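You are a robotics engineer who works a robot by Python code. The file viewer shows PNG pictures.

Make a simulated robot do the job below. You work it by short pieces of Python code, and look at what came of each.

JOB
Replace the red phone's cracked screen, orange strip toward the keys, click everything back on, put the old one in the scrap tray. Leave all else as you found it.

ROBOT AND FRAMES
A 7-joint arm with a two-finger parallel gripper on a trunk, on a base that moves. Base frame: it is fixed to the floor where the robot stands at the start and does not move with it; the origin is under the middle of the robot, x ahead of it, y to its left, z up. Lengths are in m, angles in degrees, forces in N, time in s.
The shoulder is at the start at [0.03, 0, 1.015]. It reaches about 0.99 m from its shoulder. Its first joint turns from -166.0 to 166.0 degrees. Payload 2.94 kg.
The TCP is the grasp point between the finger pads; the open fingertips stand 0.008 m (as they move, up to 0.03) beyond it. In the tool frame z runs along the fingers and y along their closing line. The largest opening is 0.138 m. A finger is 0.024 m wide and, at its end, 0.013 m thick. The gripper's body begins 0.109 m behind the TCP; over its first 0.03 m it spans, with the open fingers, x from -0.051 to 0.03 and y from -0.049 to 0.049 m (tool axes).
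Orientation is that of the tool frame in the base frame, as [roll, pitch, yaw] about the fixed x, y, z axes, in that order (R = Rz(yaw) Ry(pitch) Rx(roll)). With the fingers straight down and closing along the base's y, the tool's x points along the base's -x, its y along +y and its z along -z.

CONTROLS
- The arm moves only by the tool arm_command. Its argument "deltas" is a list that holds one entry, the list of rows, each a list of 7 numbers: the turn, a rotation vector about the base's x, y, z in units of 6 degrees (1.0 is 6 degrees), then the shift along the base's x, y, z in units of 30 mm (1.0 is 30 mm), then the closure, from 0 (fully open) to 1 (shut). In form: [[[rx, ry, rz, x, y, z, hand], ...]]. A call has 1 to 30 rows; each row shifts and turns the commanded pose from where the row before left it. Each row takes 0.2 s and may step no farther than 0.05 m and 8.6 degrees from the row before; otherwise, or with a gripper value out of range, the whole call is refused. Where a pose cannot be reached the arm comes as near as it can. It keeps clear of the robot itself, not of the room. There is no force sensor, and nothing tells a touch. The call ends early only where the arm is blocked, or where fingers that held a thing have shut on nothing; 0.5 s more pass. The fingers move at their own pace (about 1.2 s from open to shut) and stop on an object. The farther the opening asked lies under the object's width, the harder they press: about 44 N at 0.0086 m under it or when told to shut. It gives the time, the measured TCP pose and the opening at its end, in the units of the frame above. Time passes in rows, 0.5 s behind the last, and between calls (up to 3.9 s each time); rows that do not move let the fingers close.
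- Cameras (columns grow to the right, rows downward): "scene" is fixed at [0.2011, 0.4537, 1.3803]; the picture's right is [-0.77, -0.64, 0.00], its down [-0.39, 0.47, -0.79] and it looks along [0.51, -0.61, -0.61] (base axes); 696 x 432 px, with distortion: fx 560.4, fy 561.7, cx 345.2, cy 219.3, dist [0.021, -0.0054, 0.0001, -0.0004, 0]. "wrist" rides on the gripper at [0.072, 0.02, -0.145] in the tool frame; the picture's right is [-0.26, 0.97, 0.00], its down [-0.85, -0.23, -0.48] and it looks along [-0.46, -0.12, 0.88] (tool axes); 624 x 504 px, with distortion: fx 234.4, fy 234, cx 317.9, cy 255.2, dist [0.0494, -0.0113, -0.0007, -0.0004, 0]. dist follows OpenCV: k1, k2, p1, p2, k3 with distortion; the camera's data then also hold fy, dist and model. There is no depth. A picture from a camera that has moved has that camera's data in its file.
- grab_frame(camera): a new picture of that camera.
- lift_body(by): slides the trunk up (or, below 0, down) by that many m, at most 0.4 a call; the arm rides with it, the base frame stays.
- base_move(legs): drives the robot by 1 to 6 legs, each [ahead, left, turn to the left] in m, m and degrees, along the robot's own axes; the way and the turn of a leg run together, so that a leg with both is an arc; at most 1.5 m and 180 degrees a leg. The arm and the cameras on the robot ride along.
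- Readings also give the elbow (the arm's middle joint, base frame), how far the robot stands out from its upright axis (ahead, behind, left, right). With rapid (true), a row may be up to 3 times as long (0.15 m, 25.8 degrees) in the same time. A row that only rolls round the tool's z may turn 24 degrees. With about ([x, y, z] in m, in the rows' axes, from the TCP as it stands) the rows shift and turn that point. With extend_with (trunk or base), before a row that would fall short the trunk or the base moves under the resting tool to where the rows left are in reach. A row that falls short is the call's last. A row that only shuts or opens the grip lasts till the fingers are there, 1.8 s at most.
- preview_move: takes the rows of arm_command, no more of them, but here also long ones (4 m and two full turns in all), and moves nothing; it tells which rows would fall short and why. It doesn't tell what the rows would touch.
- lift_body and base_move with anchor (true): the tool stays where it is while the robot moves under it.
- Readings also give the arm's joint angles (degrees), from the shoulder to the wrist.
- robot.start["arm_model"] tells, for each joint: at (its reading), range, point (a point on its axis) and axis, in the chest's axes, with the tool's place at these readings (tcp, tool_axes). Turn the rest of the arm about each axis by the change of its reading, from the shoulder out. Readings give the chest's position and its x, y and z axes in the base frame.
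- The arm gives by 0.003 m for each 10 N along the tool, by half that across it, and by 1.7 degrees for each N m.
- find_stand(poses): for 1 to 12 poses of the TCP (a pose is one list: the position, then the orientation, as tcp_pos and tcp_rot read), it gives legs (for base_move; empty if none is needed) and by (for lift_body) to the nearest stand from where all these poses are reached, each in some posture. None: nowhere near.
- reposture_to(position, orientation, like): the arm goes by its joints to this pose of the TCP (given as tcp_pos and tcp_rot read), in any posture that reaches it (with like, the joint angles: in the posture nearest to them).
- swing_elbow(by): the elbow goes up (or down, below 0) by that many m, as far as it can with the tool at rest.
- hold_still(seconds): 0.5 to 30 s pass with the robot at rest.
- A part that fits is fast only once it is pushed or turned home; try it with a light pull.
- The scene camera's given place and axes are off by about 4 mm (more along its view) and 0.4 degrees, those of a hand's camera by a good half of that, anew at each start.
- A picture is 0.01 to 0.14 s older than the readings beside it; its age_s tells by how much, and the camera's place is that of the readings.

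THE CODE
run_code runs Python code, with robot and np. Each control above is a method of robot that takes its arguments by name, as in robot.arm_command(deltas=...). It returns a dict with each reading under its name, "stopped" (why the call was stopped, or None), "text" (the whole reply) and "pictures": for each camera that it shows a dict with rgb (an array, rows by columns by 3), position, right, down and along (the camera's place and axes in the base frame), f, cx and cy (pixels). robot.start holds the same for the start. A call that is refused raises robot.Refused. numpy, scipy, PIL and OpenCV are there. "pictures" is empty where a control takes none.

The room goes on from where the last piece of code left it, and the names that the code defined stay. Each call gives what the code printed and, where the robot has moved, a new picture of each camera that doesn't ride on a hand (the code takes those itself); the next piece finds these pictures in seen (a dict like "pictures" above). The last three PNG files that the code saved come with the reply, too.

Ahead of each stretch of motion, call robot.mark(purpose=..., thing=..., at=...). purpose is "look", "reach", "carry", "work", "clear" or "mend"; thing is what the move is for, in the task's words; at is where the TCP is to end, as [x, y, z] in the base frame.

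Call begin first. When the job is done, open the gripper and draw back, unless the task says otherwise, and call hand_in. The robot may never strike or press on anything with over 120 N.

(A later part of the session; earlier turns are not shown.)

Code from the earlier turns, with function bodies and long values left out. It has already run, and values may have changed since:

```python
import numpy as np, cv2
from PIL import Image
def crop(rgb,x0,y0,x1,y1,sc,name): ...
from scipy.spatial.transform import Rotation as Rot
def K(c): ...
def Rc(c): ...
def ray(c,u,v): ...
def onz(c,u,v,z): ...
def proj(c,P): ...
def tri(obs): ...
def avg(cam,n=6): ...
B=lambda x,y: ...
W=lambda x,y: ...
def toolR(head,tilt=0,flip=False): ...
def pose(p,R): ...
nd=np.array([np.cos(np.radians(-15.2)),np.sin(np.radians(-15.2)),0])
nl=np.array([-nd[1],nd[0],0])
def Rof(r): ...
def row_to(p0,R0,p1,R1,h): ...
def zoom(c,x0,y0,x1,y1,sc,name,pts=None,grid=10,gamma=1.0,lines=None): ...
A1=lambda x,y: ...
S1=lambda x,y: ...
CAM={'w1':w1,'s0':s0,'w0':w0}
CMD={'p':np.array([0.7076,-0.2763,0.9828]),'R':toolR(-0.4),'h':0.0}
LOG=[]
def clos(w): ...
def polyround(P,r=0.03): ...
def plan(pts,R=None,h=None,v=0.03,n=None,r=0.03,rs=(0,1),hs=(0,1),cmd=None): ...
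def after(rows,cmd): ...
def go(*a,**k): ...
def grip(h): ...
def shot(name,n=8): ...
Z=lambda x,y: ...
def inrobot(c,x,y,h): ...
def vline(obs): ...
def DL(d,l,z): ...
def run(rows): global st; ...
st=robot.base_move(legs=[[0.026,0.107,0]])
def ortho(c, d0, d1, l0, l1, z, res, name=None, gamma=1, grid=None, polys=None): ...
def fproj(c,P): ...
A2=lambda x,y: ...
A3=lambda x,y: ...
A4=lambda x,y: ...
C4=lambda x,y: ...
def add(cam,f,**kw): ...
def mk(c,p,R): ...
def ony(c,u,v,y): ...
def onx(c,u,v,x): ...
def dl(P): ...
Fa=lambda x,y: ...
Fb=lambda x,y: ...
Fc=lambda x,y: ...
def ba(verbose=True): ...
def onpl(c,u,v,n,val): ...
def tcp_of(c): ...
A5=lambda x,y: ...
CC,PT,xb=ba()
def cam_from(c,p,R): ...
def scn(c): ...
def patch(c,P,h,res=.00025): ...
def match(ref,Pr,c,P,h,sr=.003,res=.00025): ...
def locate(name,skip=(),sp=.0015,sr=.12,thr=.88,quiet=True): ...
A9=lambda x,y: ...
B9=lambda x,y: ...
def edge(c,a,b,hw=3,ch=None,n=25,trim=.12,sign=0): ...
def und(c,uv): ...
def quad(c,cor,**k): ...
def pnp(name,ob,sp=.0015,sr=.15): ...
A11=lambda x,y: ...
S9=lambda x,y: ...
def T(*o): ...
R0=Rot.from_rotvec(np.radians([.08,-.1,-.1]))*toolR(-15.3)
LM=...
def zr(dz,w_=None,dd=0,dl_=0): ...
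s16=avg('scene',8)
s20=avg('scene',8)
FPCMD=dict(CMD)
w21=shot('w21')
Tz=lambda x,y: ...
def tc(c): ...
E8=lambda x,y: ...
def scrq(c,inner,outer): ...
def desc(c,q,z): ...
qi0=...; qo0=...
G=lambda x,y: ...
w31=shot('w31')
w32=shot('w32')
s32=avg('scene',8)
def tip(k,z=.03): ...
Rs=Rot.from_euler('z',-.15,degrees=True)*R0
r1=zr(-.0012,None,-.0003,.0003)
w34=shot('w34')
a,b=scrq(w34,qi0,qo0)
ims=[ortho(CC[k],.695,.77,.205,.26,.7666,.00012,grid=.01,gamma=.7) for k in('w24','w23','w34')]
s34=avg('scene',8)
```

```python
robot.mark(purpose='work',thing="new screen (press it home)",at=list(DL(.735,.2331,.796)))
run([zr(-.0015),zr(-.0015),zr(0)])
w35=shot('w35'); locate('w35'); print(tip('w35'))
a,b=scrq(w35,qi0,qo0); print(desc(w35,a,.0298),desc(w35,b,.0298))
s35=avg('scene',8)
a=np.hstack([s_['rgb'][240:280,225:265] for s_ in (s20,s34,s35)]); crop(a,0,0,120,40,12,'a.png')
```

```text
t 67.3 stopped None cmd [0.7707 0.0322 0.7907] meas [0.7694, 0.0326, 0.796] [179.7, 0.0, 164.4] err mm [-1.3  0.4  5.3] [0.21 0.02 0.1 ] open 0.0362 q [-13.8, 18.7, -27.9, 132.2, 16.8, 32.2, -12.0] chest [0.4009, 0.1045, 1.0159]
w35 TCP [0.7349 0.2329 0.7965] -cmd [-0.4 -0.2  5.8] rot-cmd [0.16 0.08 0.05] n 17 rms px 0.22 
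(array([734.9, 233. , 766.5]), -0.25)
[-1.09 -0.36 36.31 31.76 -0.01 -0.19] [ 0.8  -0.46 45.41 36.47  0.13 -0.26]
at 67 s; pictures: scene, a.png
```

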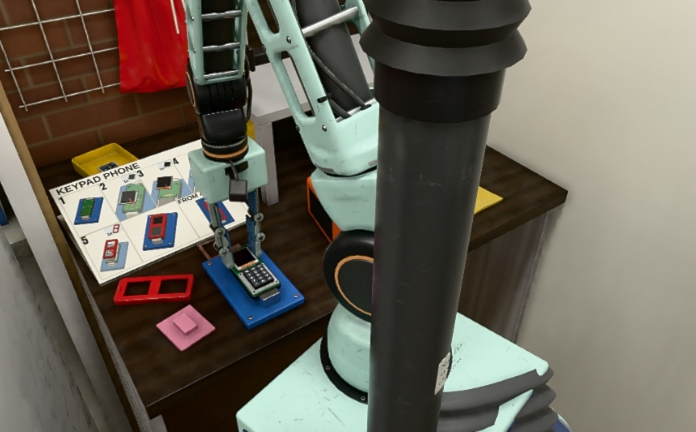

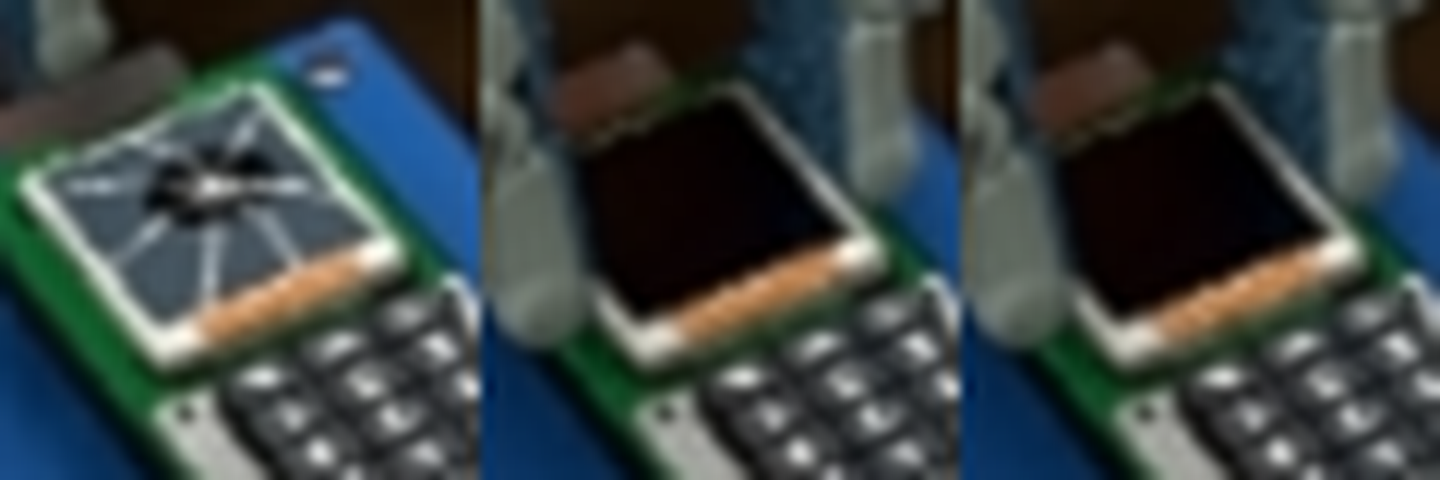

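```python
robot.mark(purpose='work',thing="new screen (light pull)",at=list(DL(.735,.2331,.7985)))
run([zr(.003),zr(.003),zr(.0018)])
w36=shot('w36'); locate('w36'); print(tip('w36'))
a,b=scrq(w36,qi0,qo0); print(desc(w36,a,.0298),desc(w36,b,.0298))
s36=avg('scene',8)
a=np.hstack([s_['rgb'][240:280,225:265] for s_ in (s20,s35,s36)]); crop(a,0,0,120,40,12,'a.png')
```

```text
t 68.3 stopped None cmd [0.7707 0.0322 0.7985] meas [0.7711, 0.0329, 0.7979] [-179.9, 0.1, 164.4] err mm [ 0.4  0.7 -0.6] [-0.2   0.03  0.1 ] open 0.0362 q [-14.3, 18.3, -28.2, 132.2, 16.1, 32.4, -11.3] chest [0.4014, 0.1036, 1.0156]
w36 TCP [0.7352 0.2333 0.7979] -cmd [-0.1  0.2 -0.6] rot-cmd [-0.04  0.17  0.14] n 17 rms px 0.22 
(array([735.1, 233.3, 767.9]), -0.16)
[-1.08 -0.37 36.29 31.76 -0.01 -0.07] [ 0.92 -0.45 45.4  36.46  0.05 -0.27]
at 68 s; pictures: scene, a.png
```

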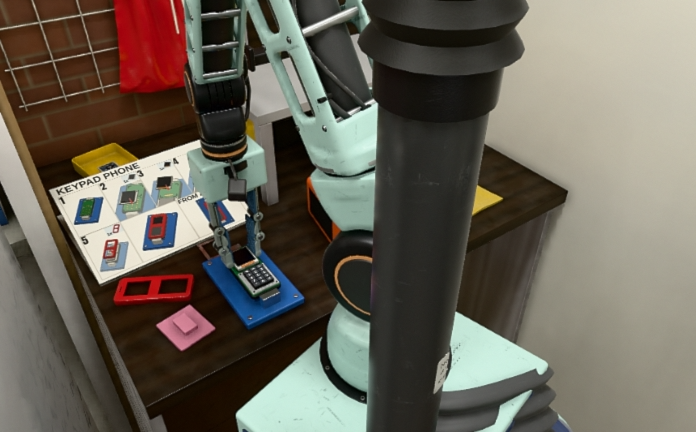

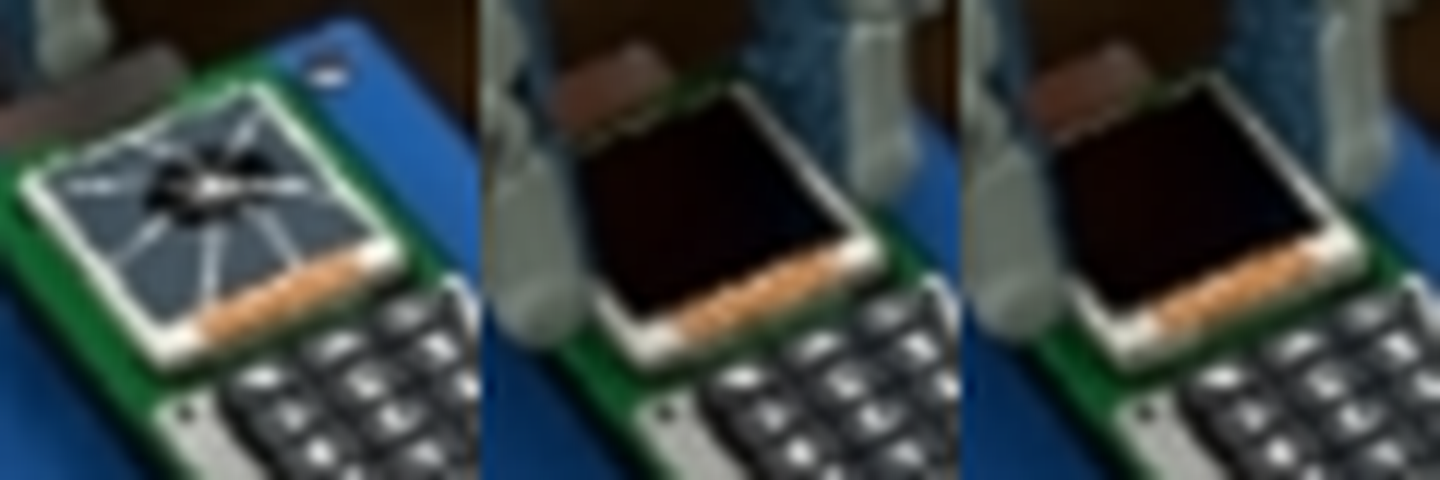

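```python
def shift(a,b,P,h):
    Q,sc=match(CC[a],P,CC[b],P,h,sr=.002,res=.000125); return (np.round(np.array([(Q-P)@nd,(Q-P)@nl])*1000,2),round(float(sc),3)) if Q is not None else None
for a,b in[('w12','w14'),('w14','w16'),('w14','w17'),('w17','w23'),('w22','w23'),('w23','w24'),('w23','w34'),('w23','w35'),('w23','w36')]:
    print(a,b,'crack',shift(a,b,PT['crack'],.011),'stripL',shift(a,b,DL(.7145,.245,.7666),.003),'stripR',shift(a,b,DL(.7145,.221,.7666),.003),'keys',shift(a,b,DL(.690,.233,.77),.011))
for c_,r_ in LOG[-22:]: print(r_['time'],dl(c_['p']),r_['chest position'])
```

```text
w12 w14 crack (array([-0.09, -0.03]), 0.959) stripL (array([0.01, 0.07]), 0.997) stripR (array([-0.09, -0.12]), 0.995) keys (array([-0.01, -0.  ]), 0.993)
w14 w16 crack (array([0.03, 0.06]), 0.979) stripL (array([-0.04, -0.01]), 0.995) stripR (array([ 0.05, -0.11]), 0.989) keys (array([0.02, 0.03]), 0.995)
w14 w17 crack (array([0.04, 0.03]), 0.982) stripL (array([-0.03, -0.06]), 0.994) stripR (array([ 0.03, -0.  ]), 0.993) keys (array([0.01, 0.01]), 0.996)
w17 w23 crack (array([-0.06, -0.04]), 0.977) stripL None stripR (array([ 0.59, -0.55]), 0.634) keys (array([-0.04, -0.03]), 0.995)
w22 w23 crack (array([-0.02,  0.01]), 0.955) stripL (array([ 0.08, -0.05]), 0.992) stripR (array([-0.07, -0.06]), 0.994) keys (array([0.01, 0.01]), 0.989)
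w23 w24 crack (array([ 0.09, -0.25]), 0.975) stripL (array([ 0.1 , -0.23]), 0.996) stripR (array([ 0.06, -0.18]), 0.996) keys (array([0.01, 0.  ]), 0.997)
w23 w34 crack None stripL (array([ 0.16, -0.23]), 0.966) stripR (array([ 0.16, -0.01]), 0.987) keys (array([0.01, 0.01]), 0.994)
w23 w35 crack None stripL (array([ 0.14, -0.18]), 0.963) stripR (array([0.1 , 0.05]), 0.987) keys (array([0.01, 0.03]), 0.993)
w23 w36 crack None stripL (array([0.74, 0.05]), 0.959) stripR (array([0.75, 0.05]), 0.985) keys (array([0.02, 0.03]), 0.992)
30.3 [0.7355 0.2329 0.7944] [0.4017, 0.1042, 1.0156]
32.6 [0.7355 0.2325 0.7932] [0.4014, 0.1042, 1.0157]
33.2 [0.7355 0.2325 0.795 ] [0.4016, 0.1042, 1.0155]
34.9 [0.7355 0.2325 0.807 ] [0.4016, 0.1041, 1.0156]
37.2 [0.8248 0.247  0.776 ] [0.4017, 0.1041, 1.0151]
38.3 [0.8248 0.247  0.7595] [0.4015, 0.1042, 1.0152]
38.9 [0.8248 0.247  0.7595] [0.4015, 0.1041, 1.0151]
41.5 [0.7345 0.2328 0.805 ] [0.4017, 0.1041, 1.0151]
42.5 [0.734  0.2326 0.7941] [0.4016, 0.1042, 1.0152]
43.7 [0.734  0.2326 0.7941] [0.4016, 0.1042, 1.0151]
45.6 [0.734  0.2326 0.8156] [0.4016, 0.1041, 1.0151]
49.9 [1.09  0.32  0.873] [0.4016, 0.1041, 1.0152]
52.6 [1.176  0.3188 0.773 ] [0.4018, 0.1041, 1.0152]
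53.1 [1.176  0.3188 0.773 ] [0.4017, 0.1041, 1.0152]
58.8 [0.6838 0.3588 0.7923] [0.4017, 0.1041, 1.0151]
59.9 [0.6842 0.3589 0.7747] [0.4018, 0.1041, 1.0151]
61.1 [0.6842 0.3585 0.7742] [0.4017, 0.1041, 1.0151]
64.6 [0.7345 0.233  0.804 ] [0.4017, 0.1041, 1.0151]
65.3 [0.7356 0.2328 0.7995] [0.4018, 0.1041, 1.0151]
66.6 [0.7353 0.2331 0.7937] [0.4012, 0.1042, 1.0153]
67.3 [0.7353 0.2331 0.7907] [0.4009, 0.1045, 1.0159]
68.3 [0.7353 0.2331 0.7985] [0.4014, 0.1036, 1.0156]
at 68 s; pictures: none, as the robot has not moved
```

```python
robot.mark(purpose='work',thing="new screen (press it home again)",at=list(DL(.735,.2331,.796)))
r1=zr(.003); r1[2]=.15/6
run([r1,zr(.003),zr(-.002),zr(-.003)])
w37=shot('w37'); locate('w37'); tp=tip('w37'); print(tp)
ed,el=(734.85-tp[0][0])/1000,(233.1-tp[0][1])/1000
assert abs(ed)<.0008 and abs(el)<.0008
run([zr(-.001,None,ed,el),zr(-.0015),zr(-.002),zr(-.002),zr(-.002),zr(-.002),zr(0)])
w38=shot('w38'); locate('w38'); print(tip('w38'))
def strip(k): return shift('w23',k,DL(.7145,.245,.7666),.003),shift('w23',k,DL(.7145,.221,.7666),.003)
print(strip('w38'))
run([zr(.004),zr(.003),zr(.0016)])
w39=shot('w39'); locate('w39'); print(tip('w39'),strip('w39'))
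zoom(w39,255,160,385,300,8,'a.png',gamma=.7)
```

```text
t 69.4 stopped None cmd [0.7707 0.0322 0.7995] meas [0.77, 0.0337, 0.7983] [-179.9, 0.0, 164.4] err mm [-0.7  1.5 -1.2] [-0.18  0.13 -0.05] open 0.0362 q [-16.3, 18.3, -30.5, 132.2, 17.1, 33.0, -12.2] chest [0.4015, 0.1037, 1.0152]
w37 TCP [0.7347 0.2332 0.8001] -cmd [-0.6  0.1  0.6] rot-cmd [ 0.03  0.18 -0.08] n 17 rms px 0.2 
(array([734.7, 233.3, 770.1]), -0.23)
t 70.8 stopped None cmd [0.7708 0.0319 0.789 ] meas [0.7699, 0.033, 0.796] [180.0, 0.1, 164.5] err mm [-0.9  1.1  7. ] [-0.11  0.    0.05] open 0.0362 q [-15.6, 19.0, -29.9, 132.2, 17.9, 32.3, -13.1] chest [0.3999, 0.1045, 1.0152]
w38 TCP [0.735  0.233  0.7964] -cmd [-0.5  0.1  7.4] rot-cmd [0.11 0.09 0.01] n 17 rms px 0.23 
(array([734.9, 233.1, 766.4]), -0.14)
((array([ 0.16, -0.25]), 0.971), (array([0.15, 0.03]), 0.986))
t 71.7 stopped None cmd [0.7708 0.0319 0.7976] meas [0.7704, 0.032, 0.7966] [-179.9, 0.0, 164.4] err mm [-0.4  0.1 -1. ] [-0.18  0.13 -0.05] open 0.0362 q [-15.9, 18.6, -30.1, 132.3, 17.3, 32.6, -12.5] chest [0.4018, 0.1042, 1.0136]
w39 TCP [0.7349 0.2329 0.797 ] -cmd [-0.6  0.  -0.6] rot-cmd [-0.    0.18 -0.06] n 17 rms px 0.22 
(array([734.8, 233. , 767. ]), -0.21) ((array([ 0.26, -0.31]), 0.974), (array([ 0.21, -0.14]), 0.981))
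at 72 s; pictures: scene, a.png
```

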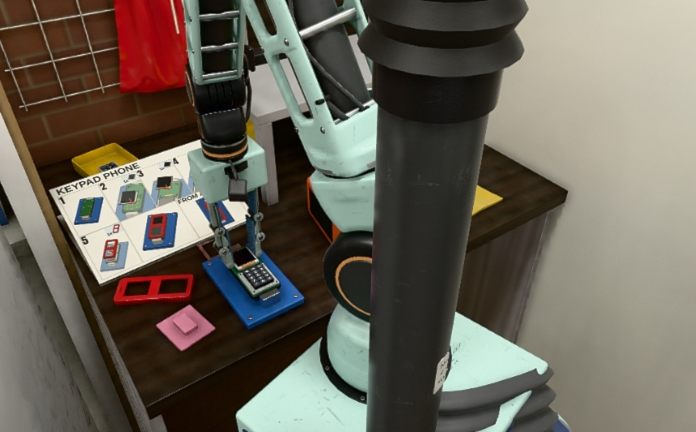

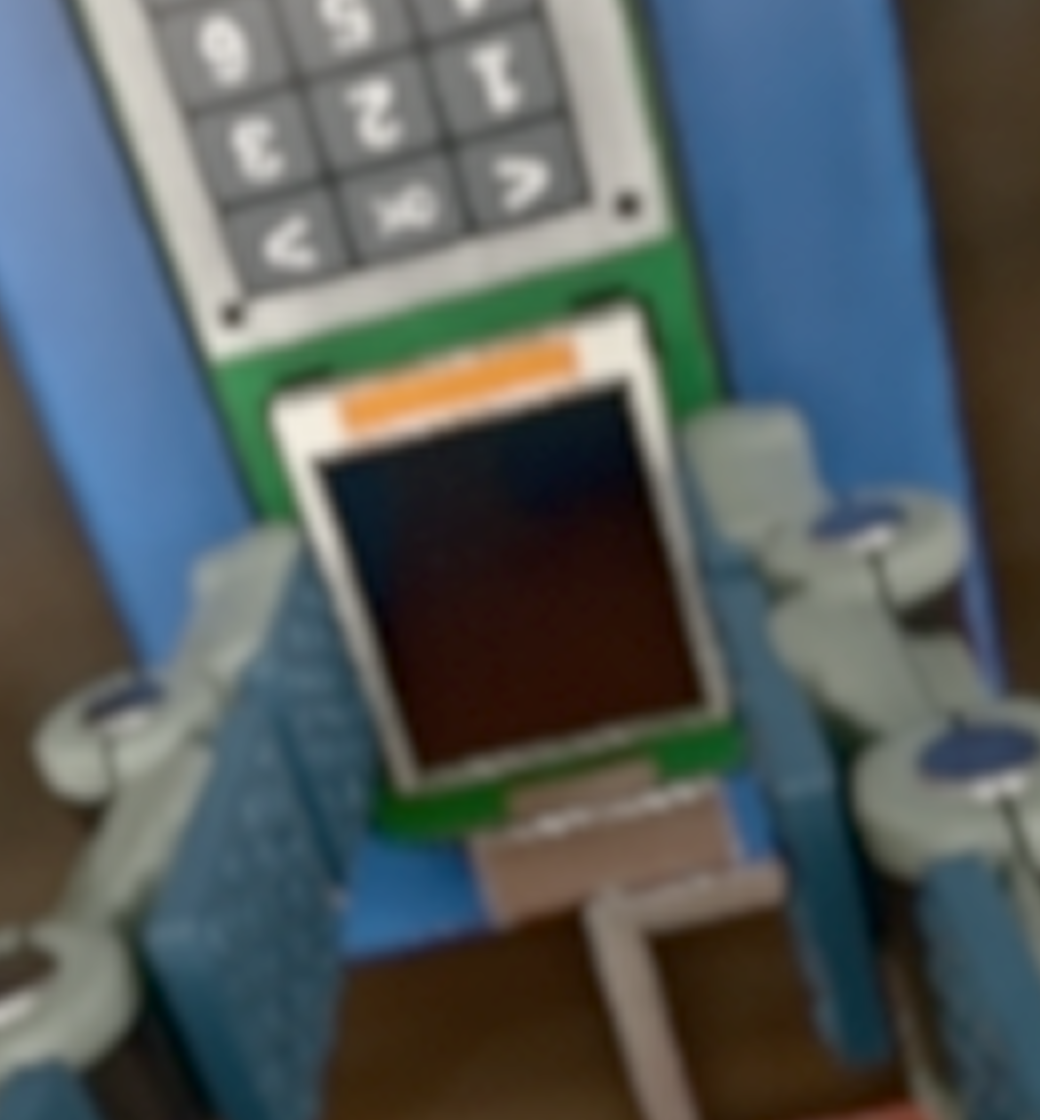

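```python
robot.mark(purpose='clear',thing="new screen",at=list(DL(.735,.233,.815)))
run([zr(-.0018),zr(0,.044)])
w40=shot('w40'); locate('w40'); print(tip('w40'),strip('w40'))
print(dl(FPCMD['p']))
robot.mark(purpose='reach',thing="screen's metal frame",at=list(FPCMD['p']+[0,0,.002]))
Pf=FPCMD['p'].copy()
go([DL(.7355,.233,.820),[Pf[0],Pf[1],.818],[Pf[0],Pf[1],.7615]],R=R0,h=clos(.053),n=12,r=.02,hs=(.15,.4))
w41=shot('w41'); locate('w41')
zoom(w41,255,160,385,300,8,'a.png',gamma=.7)
s41=avg('scene',8)
a=np.hstack([s_['rgb'][240:280,220:265] for s_ in (s20,s41)]); crop(a,0,0,90,40,15,'b.png')
a=np.hstack([s_['rgb'][50:200,170:340] for s_ in (w21,w41)]); crop(a,0,0,340,150,4.4,'c.png')
```

```text
t 72.4 stopped None cmd [0.7708 0.0319 0.7958] meas [0.7709, 0.0331, 0.7969] [-179.9, 0.1, 164.4] err mm [0.1 1.2 1.1] [-0.2   0.03 -0.05] open 0.0444 q [-15.8, 18.8, -30.0, 132.3, 17.5, 32.4, -12.7] chest [0.4018, 0.1042, 1.0137]
w40 TCP [0.735  0.2328 0.7962] -cmd [-0.4 -0.1  0.4] rot-cmd [-0.04  0.16 -0.04] n 17 rms px 0.25 
(array([735. , 232.8, 766.2]), -0.19) ((array([ 0.17, -0.33]), 0.973), (array([ 0.14, -0.04]), 0.988))
[0.8251 0.2478 0.7589]
t 75.2 stopped None cmd [0.8612 0.0228 0.7615] meas [0.8616, 0.0237, 0.7623] [-179.9, 0.2, 164.5] err mm [0.4 0.9 0.8] [-0.23 -0.07 -0.1 ] open 0.0526 q [-10.1, 32.9, -24.4, 115.6, 22.6, 35.8, -14.4] chest [0.4018, 0.1042, 1.0137]
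w41 TCP [0.8251 0.2481 0.7636] -cmd [0.  0.3 2.1] rot-cmd [-0.24  0.07 -0.2 ] n 5 rms px 0.45
at 75 s; pictures: scene, a.png, b.png, c.png
```

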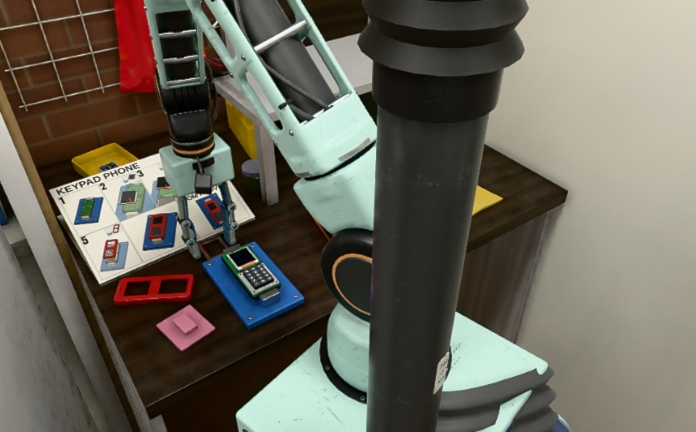

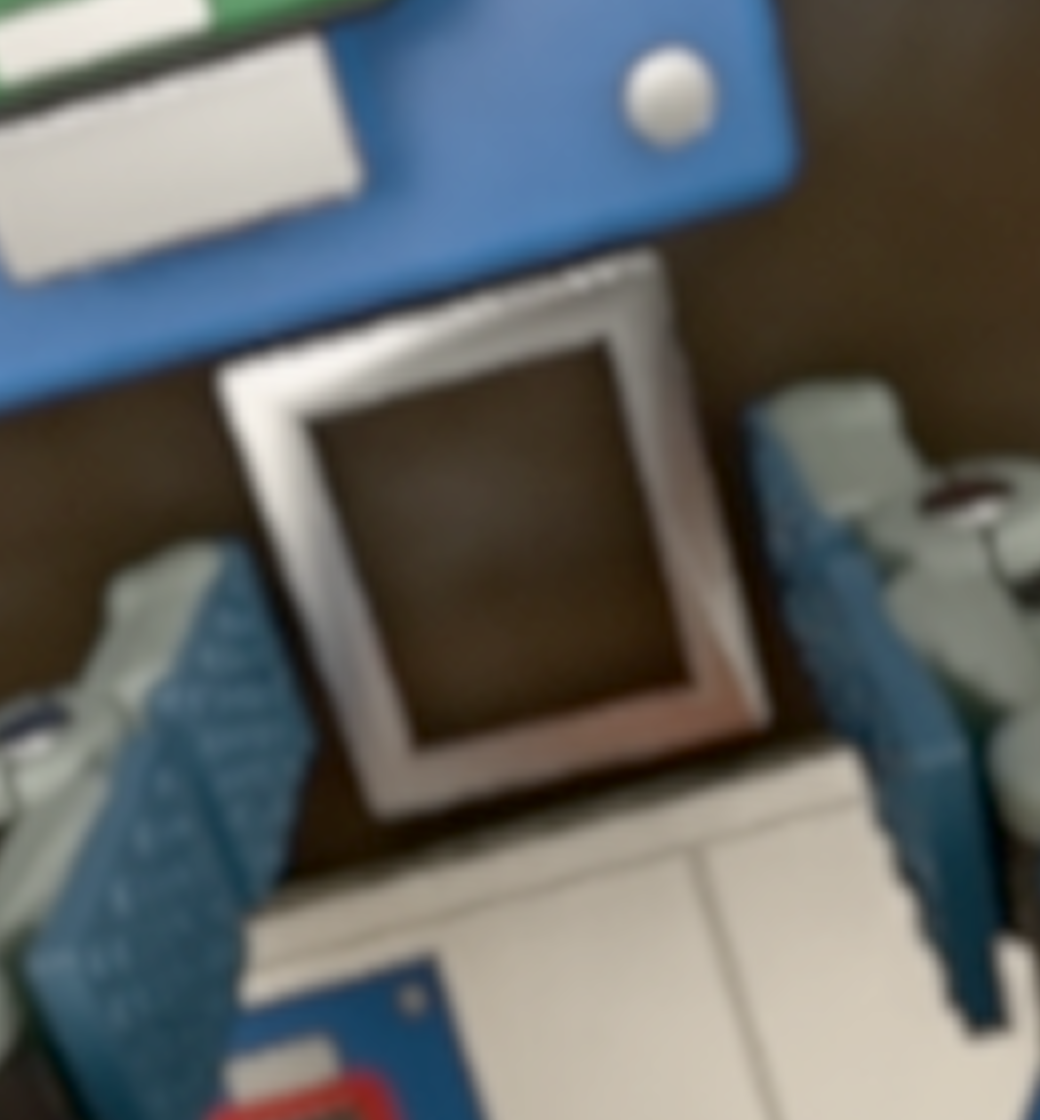

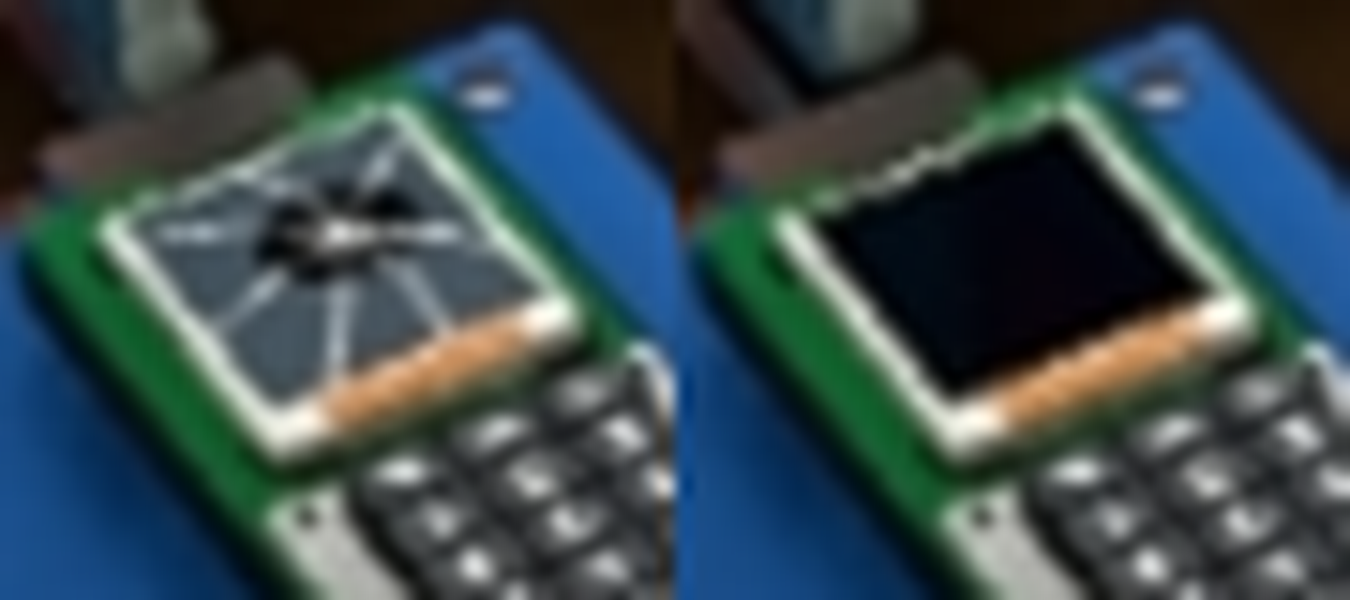

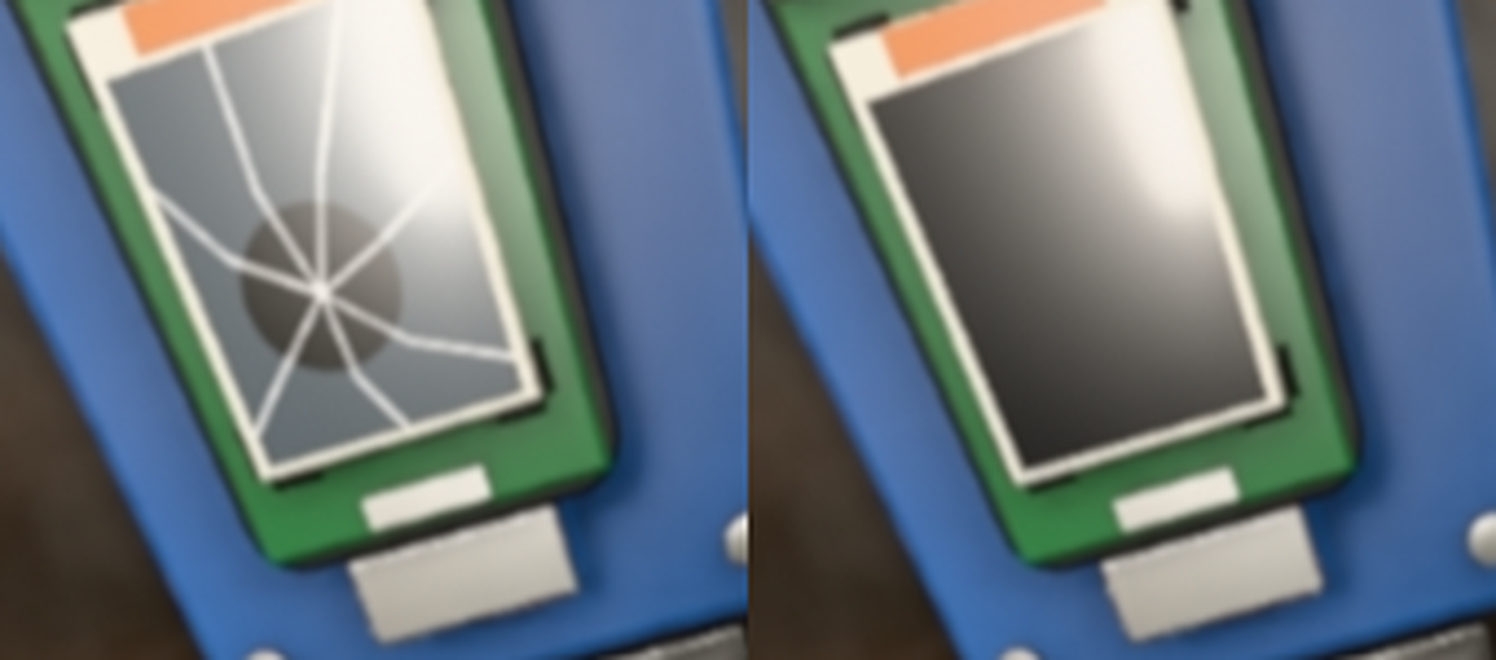

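```python
LM0=list(LM); c=CC['w20']
LMF=[('a%d'%i,c,P,h) for i,(P,h) in enumerate([(PT['scrFL'],.007),(PT['scrFR'],.007),(DL(.7935,.283,.738),.006),(DL(.7935,.183,.738),.006),(DL(.780,.248,.7576),.004),(DL(.780,.218,.7576),.004),(DL(.7635,.241,.763),.0035),(DL(.7635,.225,.763),.0035),(DL(.8626,.1473,.7296),.012),(DL(.8459,.4376,.7326),.012),(DL(.874,.222,.734),.006),(DL(.775,.312,.738),.01),(DL(.7234,.3352,.7298),.007)])]
LM=LMF
for k in('w19','w20','w21','w41'): 
    keep=CC[k]; locate(k); print(tip(k)); 
    if k=='w20': CC[k]=keep
LM=LM0
```

```text
w19 TCP [0.8258 0.2482 0.7749] -cmd [ 1.   1.2 -1.1] rot-cmd [-0.07  0.02  0.  ] n 13 rms px 0.14 
(array([825.8, 248.3, 744.9]), 0.0)
w20 TCP [0.8255 0.2475 0.7599] -cmd [0.7 0.5 0.4] rot-cmd [-0.08  0.05 -0.02] n 13 rms px 0.01 
(array([825.5, 247.5, 729.9]), -0.02)
w21 TCP [0.8257 0.2475 0.7595] -cmd [ 0.9  0.5 -0. ] rot-cmd [-0.14  0.11  0.  ] n 13 rms px 0.37 
(array([825.7, 247.4, 729.5]), 0.0)
w41 TCP [0.8252 0.248  0.7634] -cmd [0.1 0.2 1.9] rot-cmd [-0.07  0.3  -0.22] n 12 rms px 0.1 
(array([825.1, 248. , 733.4]), -0.22)
at 75 s; pictures: none, as the robot has not moved
```

```python
r1=zr(-.0015,.049,.0003,-.0004); r1[2]=.15/6
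run([r1,zr(-.0011,.049),zr(0,.049),zr(0,.036),zr(0,.036)])
LM=LMF; w42=shot('w42'); locate('w42'); print(tip('w42')); LM=LM0
FW=[E8(*q) for q in[(305,428),(614,347),(700,693),(418,765)]]
def frq(c):
    q=np.array(FW)
    for i in range(2): q=quad(tc(c),q,hw=2,sign=-1)
    return q
for k in('w19','w20','w42'): print(k,desc(CAM[k],frq(CAM[k]),.0288))
zoom(w42,255,160,385,300,8,'b.png',gamma=.7)
assert .041<st['opening']<.045
robot.mark(purpose='carry',thing="screen's metal frame",at=list(DL(.736,.233,.797)))
go([[CMD['p'][0],CMD['p'][1],.822],DL(.7365,.233,.822),DL(.7365,.233,.804)],R=R0,n=13,r=.02)
w43=shot('w43'); locate('w43'); print(tip('w43'),tip('w17'),tip('w18'))
zoom(w43,255,160,385,300,8,'a.png',gamma=.7)
s43=avg('scene',8); zoom(s43,212,228,292,298,15,'c.png',gamma=.7)
```

```text
t 76.5 stopped None cmd [0.8614 0.0223 0.7589] meas [0.8614, 0.0244, 0.7591] [-179.9, 0.1, 165.1] err mm [0.  2.1 0.2] [-0.2   0.03  0.35] open 0.0437 q [-9.8, 33.4, -24.0, 115.6, 22.6, 35.5, -14.9] chest [0.4017, 0.1042, 1.0137]
w42 TCP [0.8247 0.2479 0.76  ] -cmd [-0.7  0.5  1.1] rot-cmd [-0.1   0.35  0.2 ] n 13 rms px 0.09 
(array([824.6, 247.8, 730. ]), 0.35)
w19 [ 1.35 -0.44 39.32 31.31 -0.6   0.32]
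w20 [ 1.34 -0.49 39.32 31.41 -0.44  0.15]
w42 [ 0.86 -0.41 39.07 31.29 -0.21  0.47]
t 79.4 stopped None cmd [0.7718 0.0317 0.804 ] meas [0.773, 0.0334, 0.8042] [-180.0, 0.2, 164.6] err mm [1.2 1.7 0.2] [-0.13 -0.09 -0.  ] open 0.0437 q [-16.5, 17.8, -30.6, 131.9, 16.3, 33.5, -11.7] chest [0.4027, 0.1041, 1.0155]
w43 TCP [0.7365 0.2329 0.8045] -cmd [-0.  -0.1  0.5] rot-cmd [-0.05  0.06 -0.05] n 17 rms px 0.24 
(array([736.5, 232.9, 774.5]), -0.05) (array([735.6, 233.2, 764.5]), 0.09) (array([736.1, 233.1, 776.2]), 0.07)
at 79 s; pictures: scene, b.png, a.png, c.png
```

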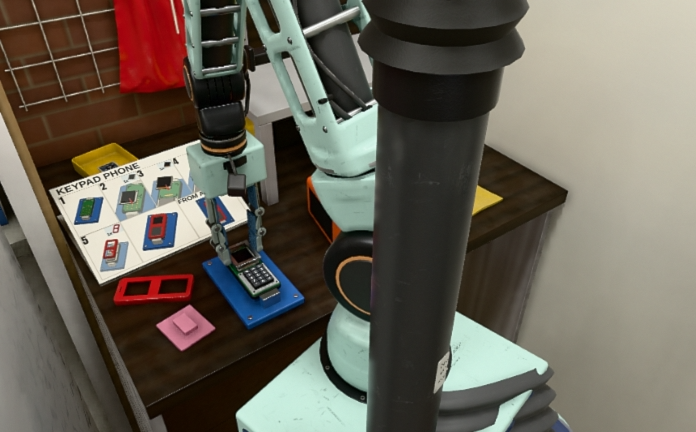

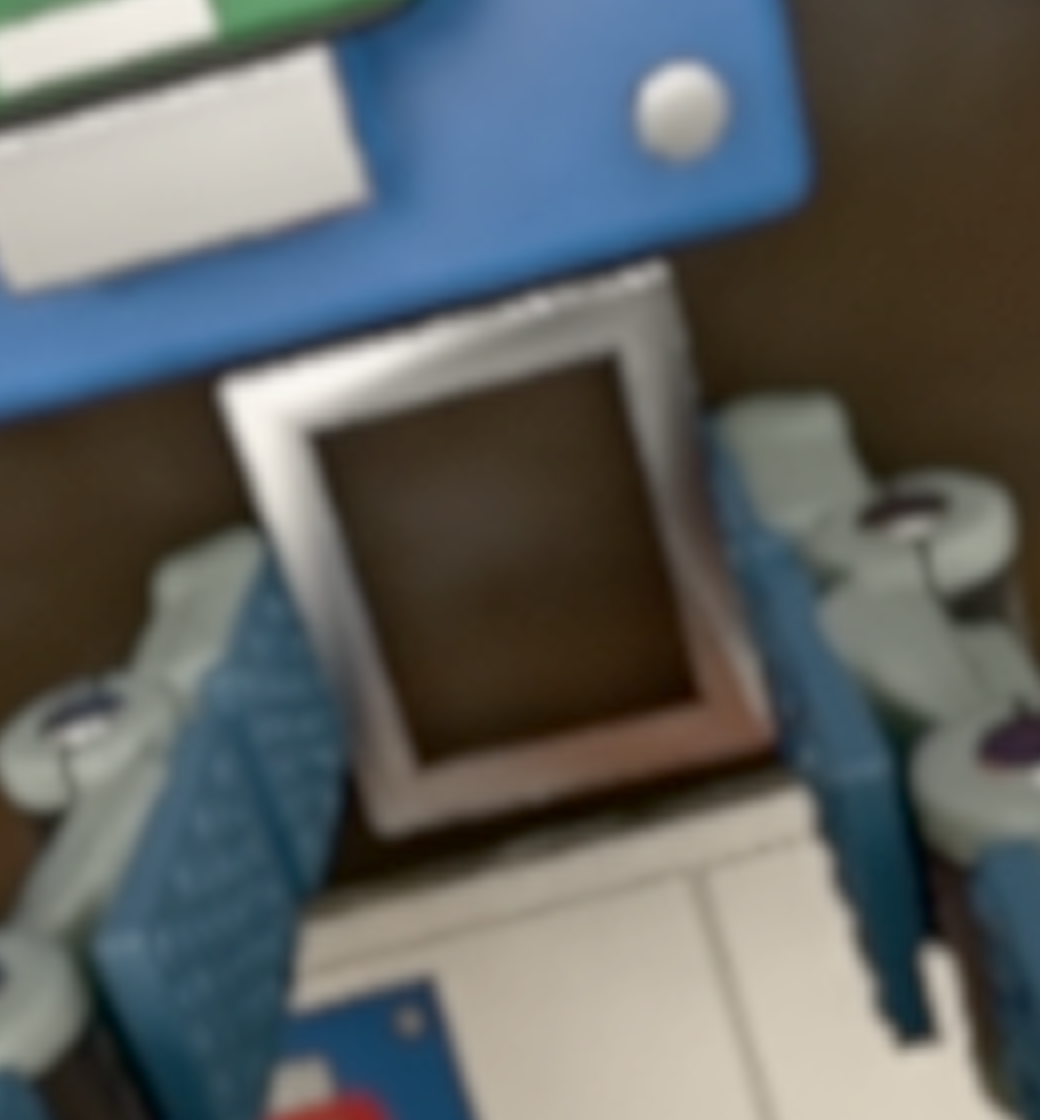

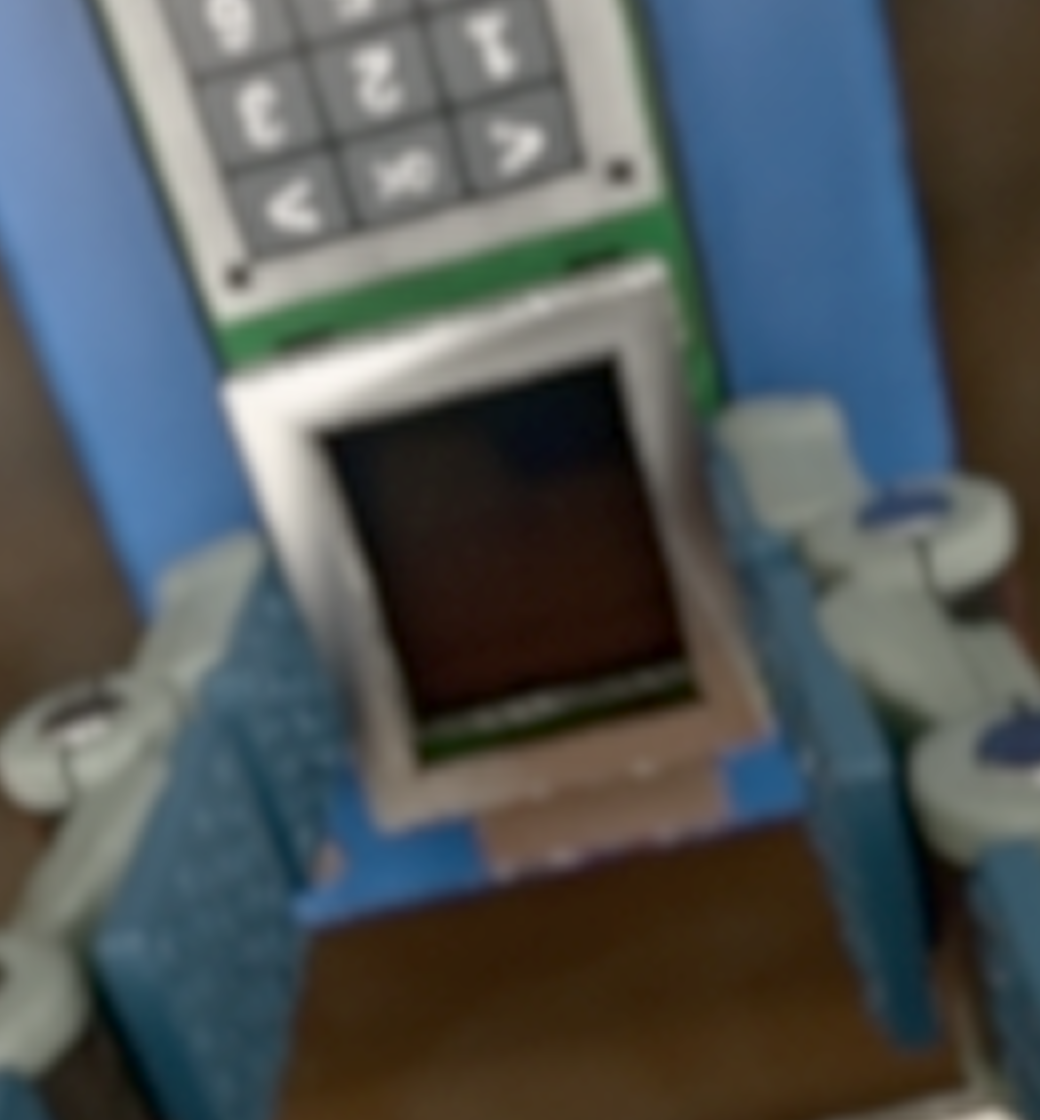

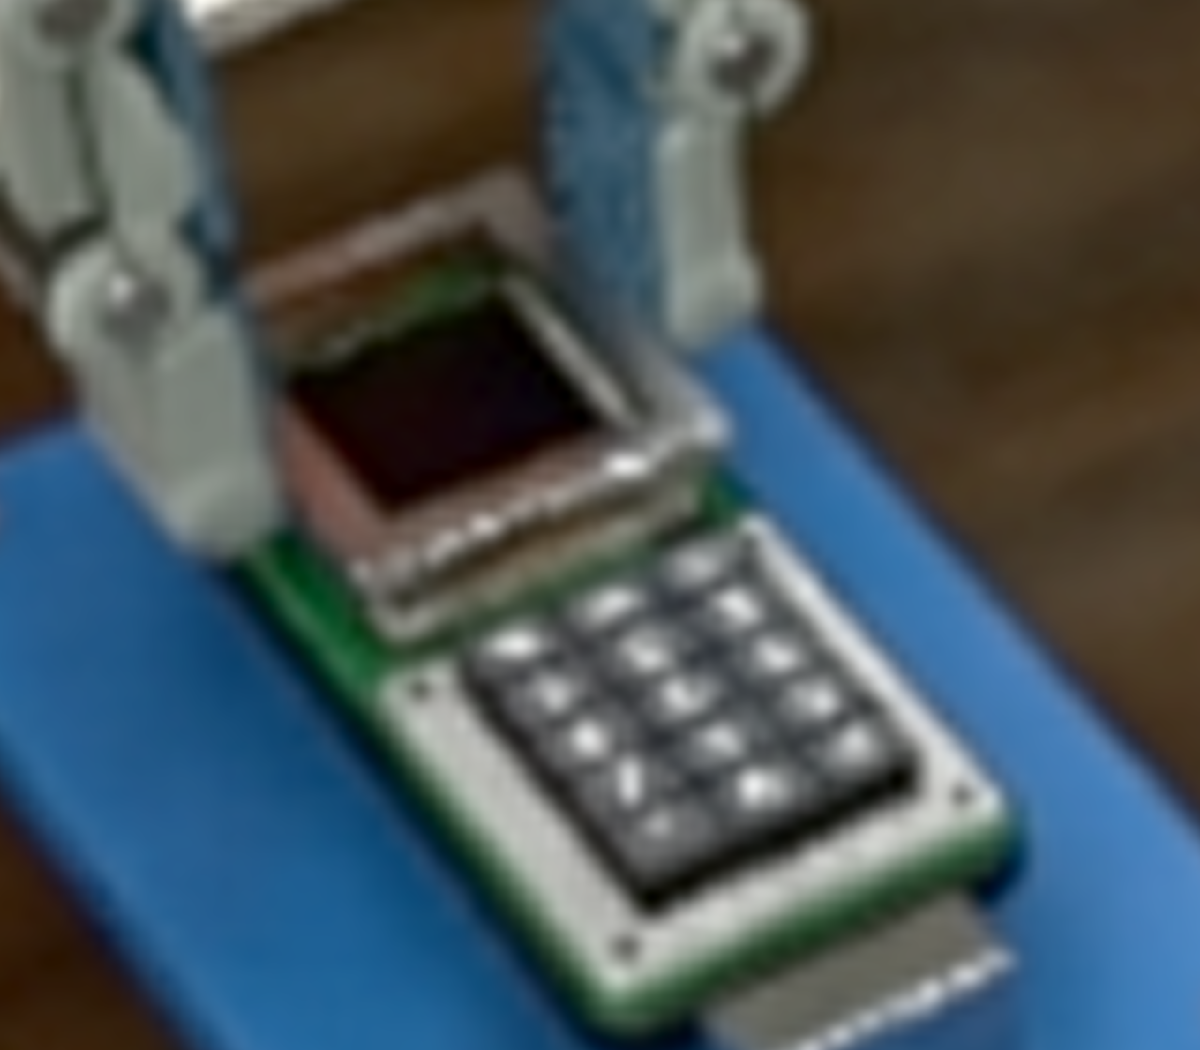

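```python
go([DL(.7352,.2332,.8005)],n=3)
w44=shot('w44'); locate('w44'); print(tip('w44'))
ims=[ortho(CC[k],.695,.77,.205,.26,z,.00012,grid=.01,gamma=.8) for k,z in(('w14',.7672),('w44',CC['w44']['p'][2]-.0288),('w18',CC['w18']['p'][2]-.0288))]
Image.fromarray(np.hstack(ims)).save('a.png')
```

```text
t 80.3 stopped None cmd [0.7706 0.0323 0.8005] meas [0.7703, 0.0333, 0.8001] [-180.0, 0.2, 164.6] err mm [-0.3  1.  -0.4] [-0.13 -0.09 -0.  ] open 0.0437 q [-16.1, 18.2, -30.3, 132.4, 16.9, 32.7, -12.2] chest [0.4028, 0.1041, 1.0155]
w44 TCP [0.7345 0.233  0.8004] -cmd [-0.7 -0.2 -0.1] rot-cmd [-0.04  0.03 -0.08] n 17 rms px 0.24 
(array([734.6, 233. , 770.4]), -0.08)
at 80 s; pictures: scene, a.png
```

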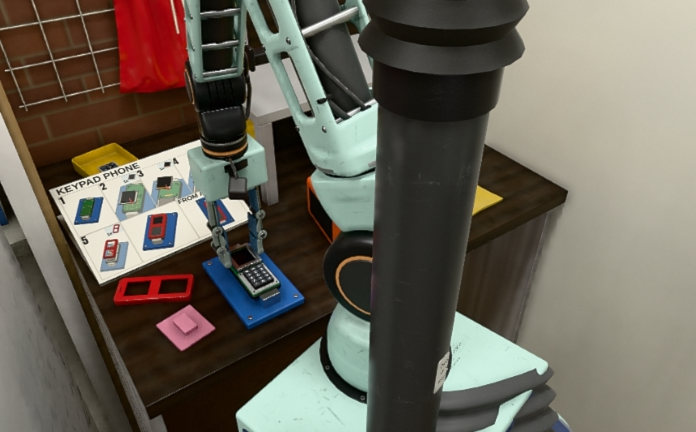

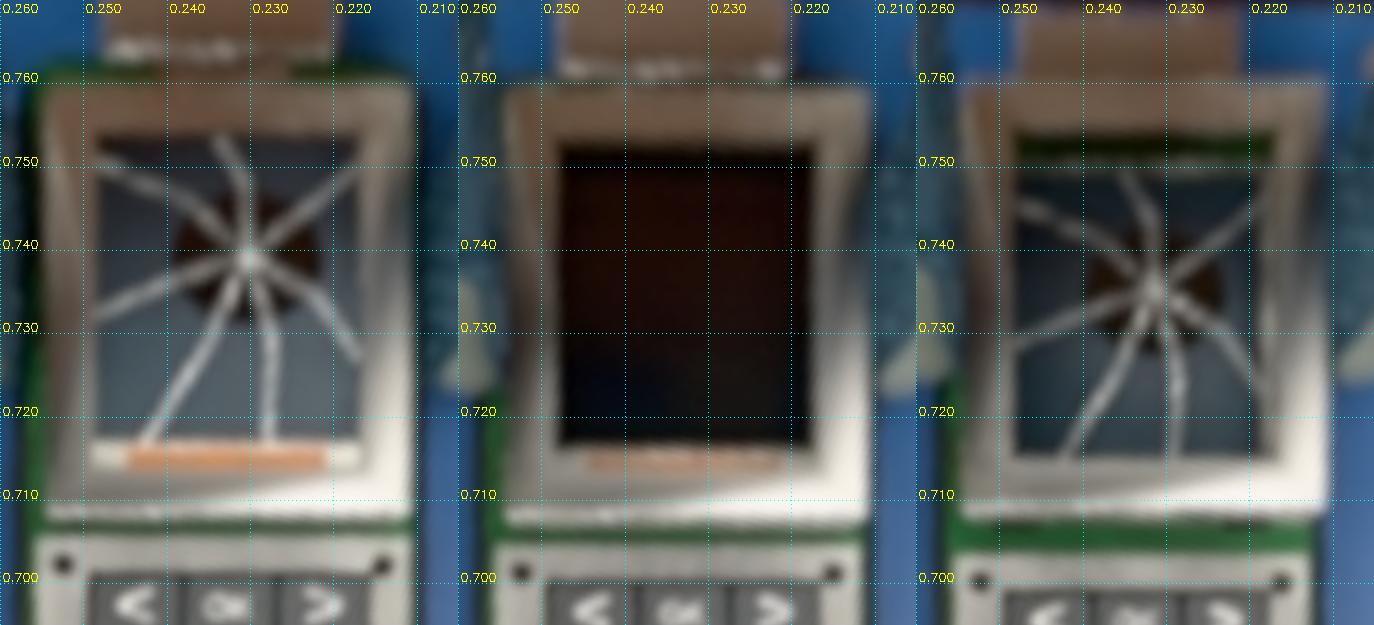

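```python
robot.mark(purpose='work',thing="screen's metal frame (click it on)",at=list(DL(.7352,.2332,.796)))
run([zr(-.0008,None,.0005,.0001),zr(-.0015),zr(-.0015),zr(-.0015),zr(-.0012)])
w45=shot('w45'); locate('w45'); print(tip('w45'))
ims=[ortho(CC[k],.695,.77,.205,.26,z,.00012,grid=.01,gamma=.8) for k,z in(('w14',.7672),('w45',.7672))]
Image.fromarray(np.hstack(ims)).save('a.png')
s45=avg('scene',8)
a=np.hstack([s_['rgb'][238:280,220:266] for s_ in (s16,s45)]); crop((255*(a/255.)**.7),0,0,92,42,15,'b.png')
```

```text
t 81.4 stopped None cmd [0.7711 0.0322 0.794 ] meas [0.7693, 0.0336, 0.7953] [-180.0, 0.1, 164.6] err mm [-1.8  1.4  1.3] [-0.11  0.   -0.  ] open 0.0437 q [-15.7, 18.9, -29.8, 132.3, 17.5, 32.2, -12.8] chest [0.4023, 0.1042, 1.0156]
w45 TCP [0.735  0.2332 0.7971] -cmd [-0.7 -0.1  3.1] rot-cmd [-0.05  0.09 -0.01] n 17 rms px 0.23 
(array([735. , 233.2, 767.1]), -0.01)
at 81 s; pictures: scene, a.png, b.png
```

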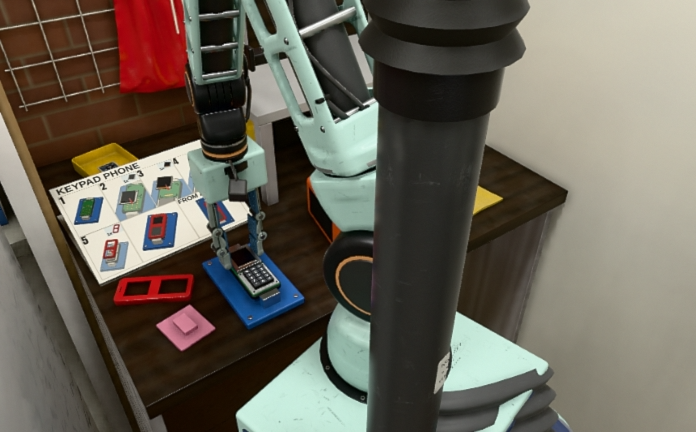

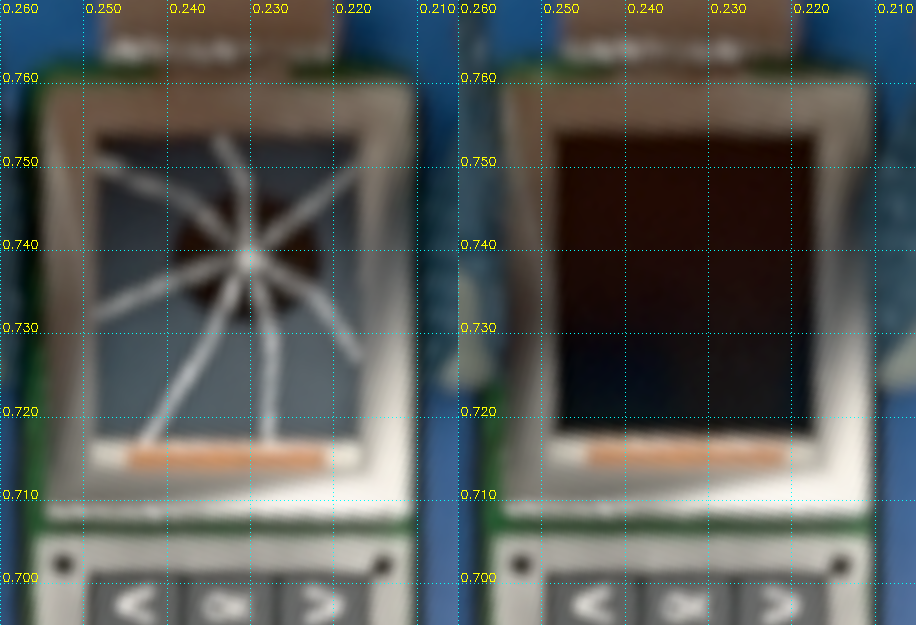

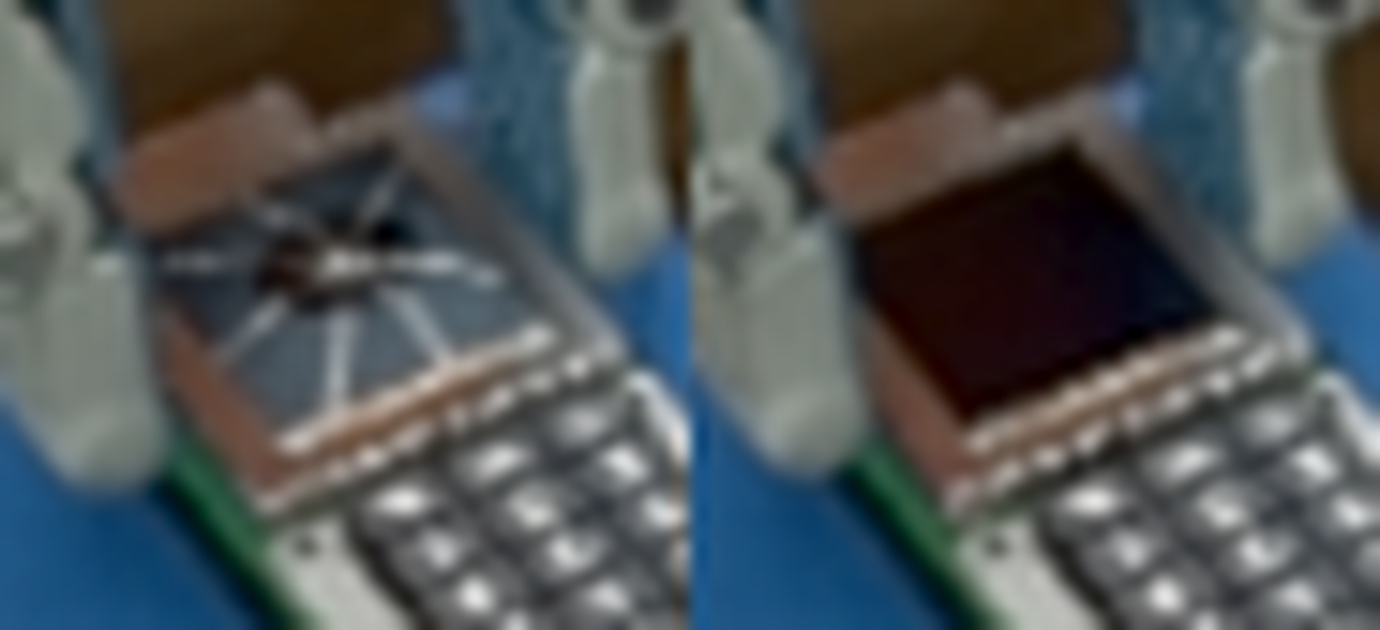

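```python
run([zr(-.002),zr(-.002),zr(-.002),zr(0)])
w46=shot('w46'); locate('w46'); print(tip('w46'))
ims=[ortho(CC[k],.695,.77,.205,.26,z,.00012,grid=.01,gamma=.8) for k,z in(('w14',.7672),('w45',.7672),('w46',.7672))]
Image.fromarray(np.hstack(ims)).save('a.png')
s46=avg('scene',8)
a=np.hstack([s_['rgb'][238:280,220:266] for s_ in (s16,s46)]); crop((255*(a/255.)**.7),0,0,92,42,15,'b.png')
```

```text
t 82.3 stopped None cmd [0.7711 0.0322 0.788 ] meas [0.7694, 0.0329, 0.796] [179.9, 0.3, 164.6] err mm [-1.7  0.7  8. ] [-0.06 -0.22  0.  ] open 0.0437 q [-15.4, 19.1, -29.6, 132.4, 17.8, 32.0, -13.1] chest [0.401, 0.104, 1.0155]
w46 TCP [0.7348 0.2331 0.7959] -cmd [-0.9 -0.2  7.9] rot-cmd [-0.03 -0.06 -0.  ] n 17 rms px 0.25 
(array([734.8, 233.1, 765.9]), -0.0)
at 82 s; pictures: scene, a.png, b.png
```

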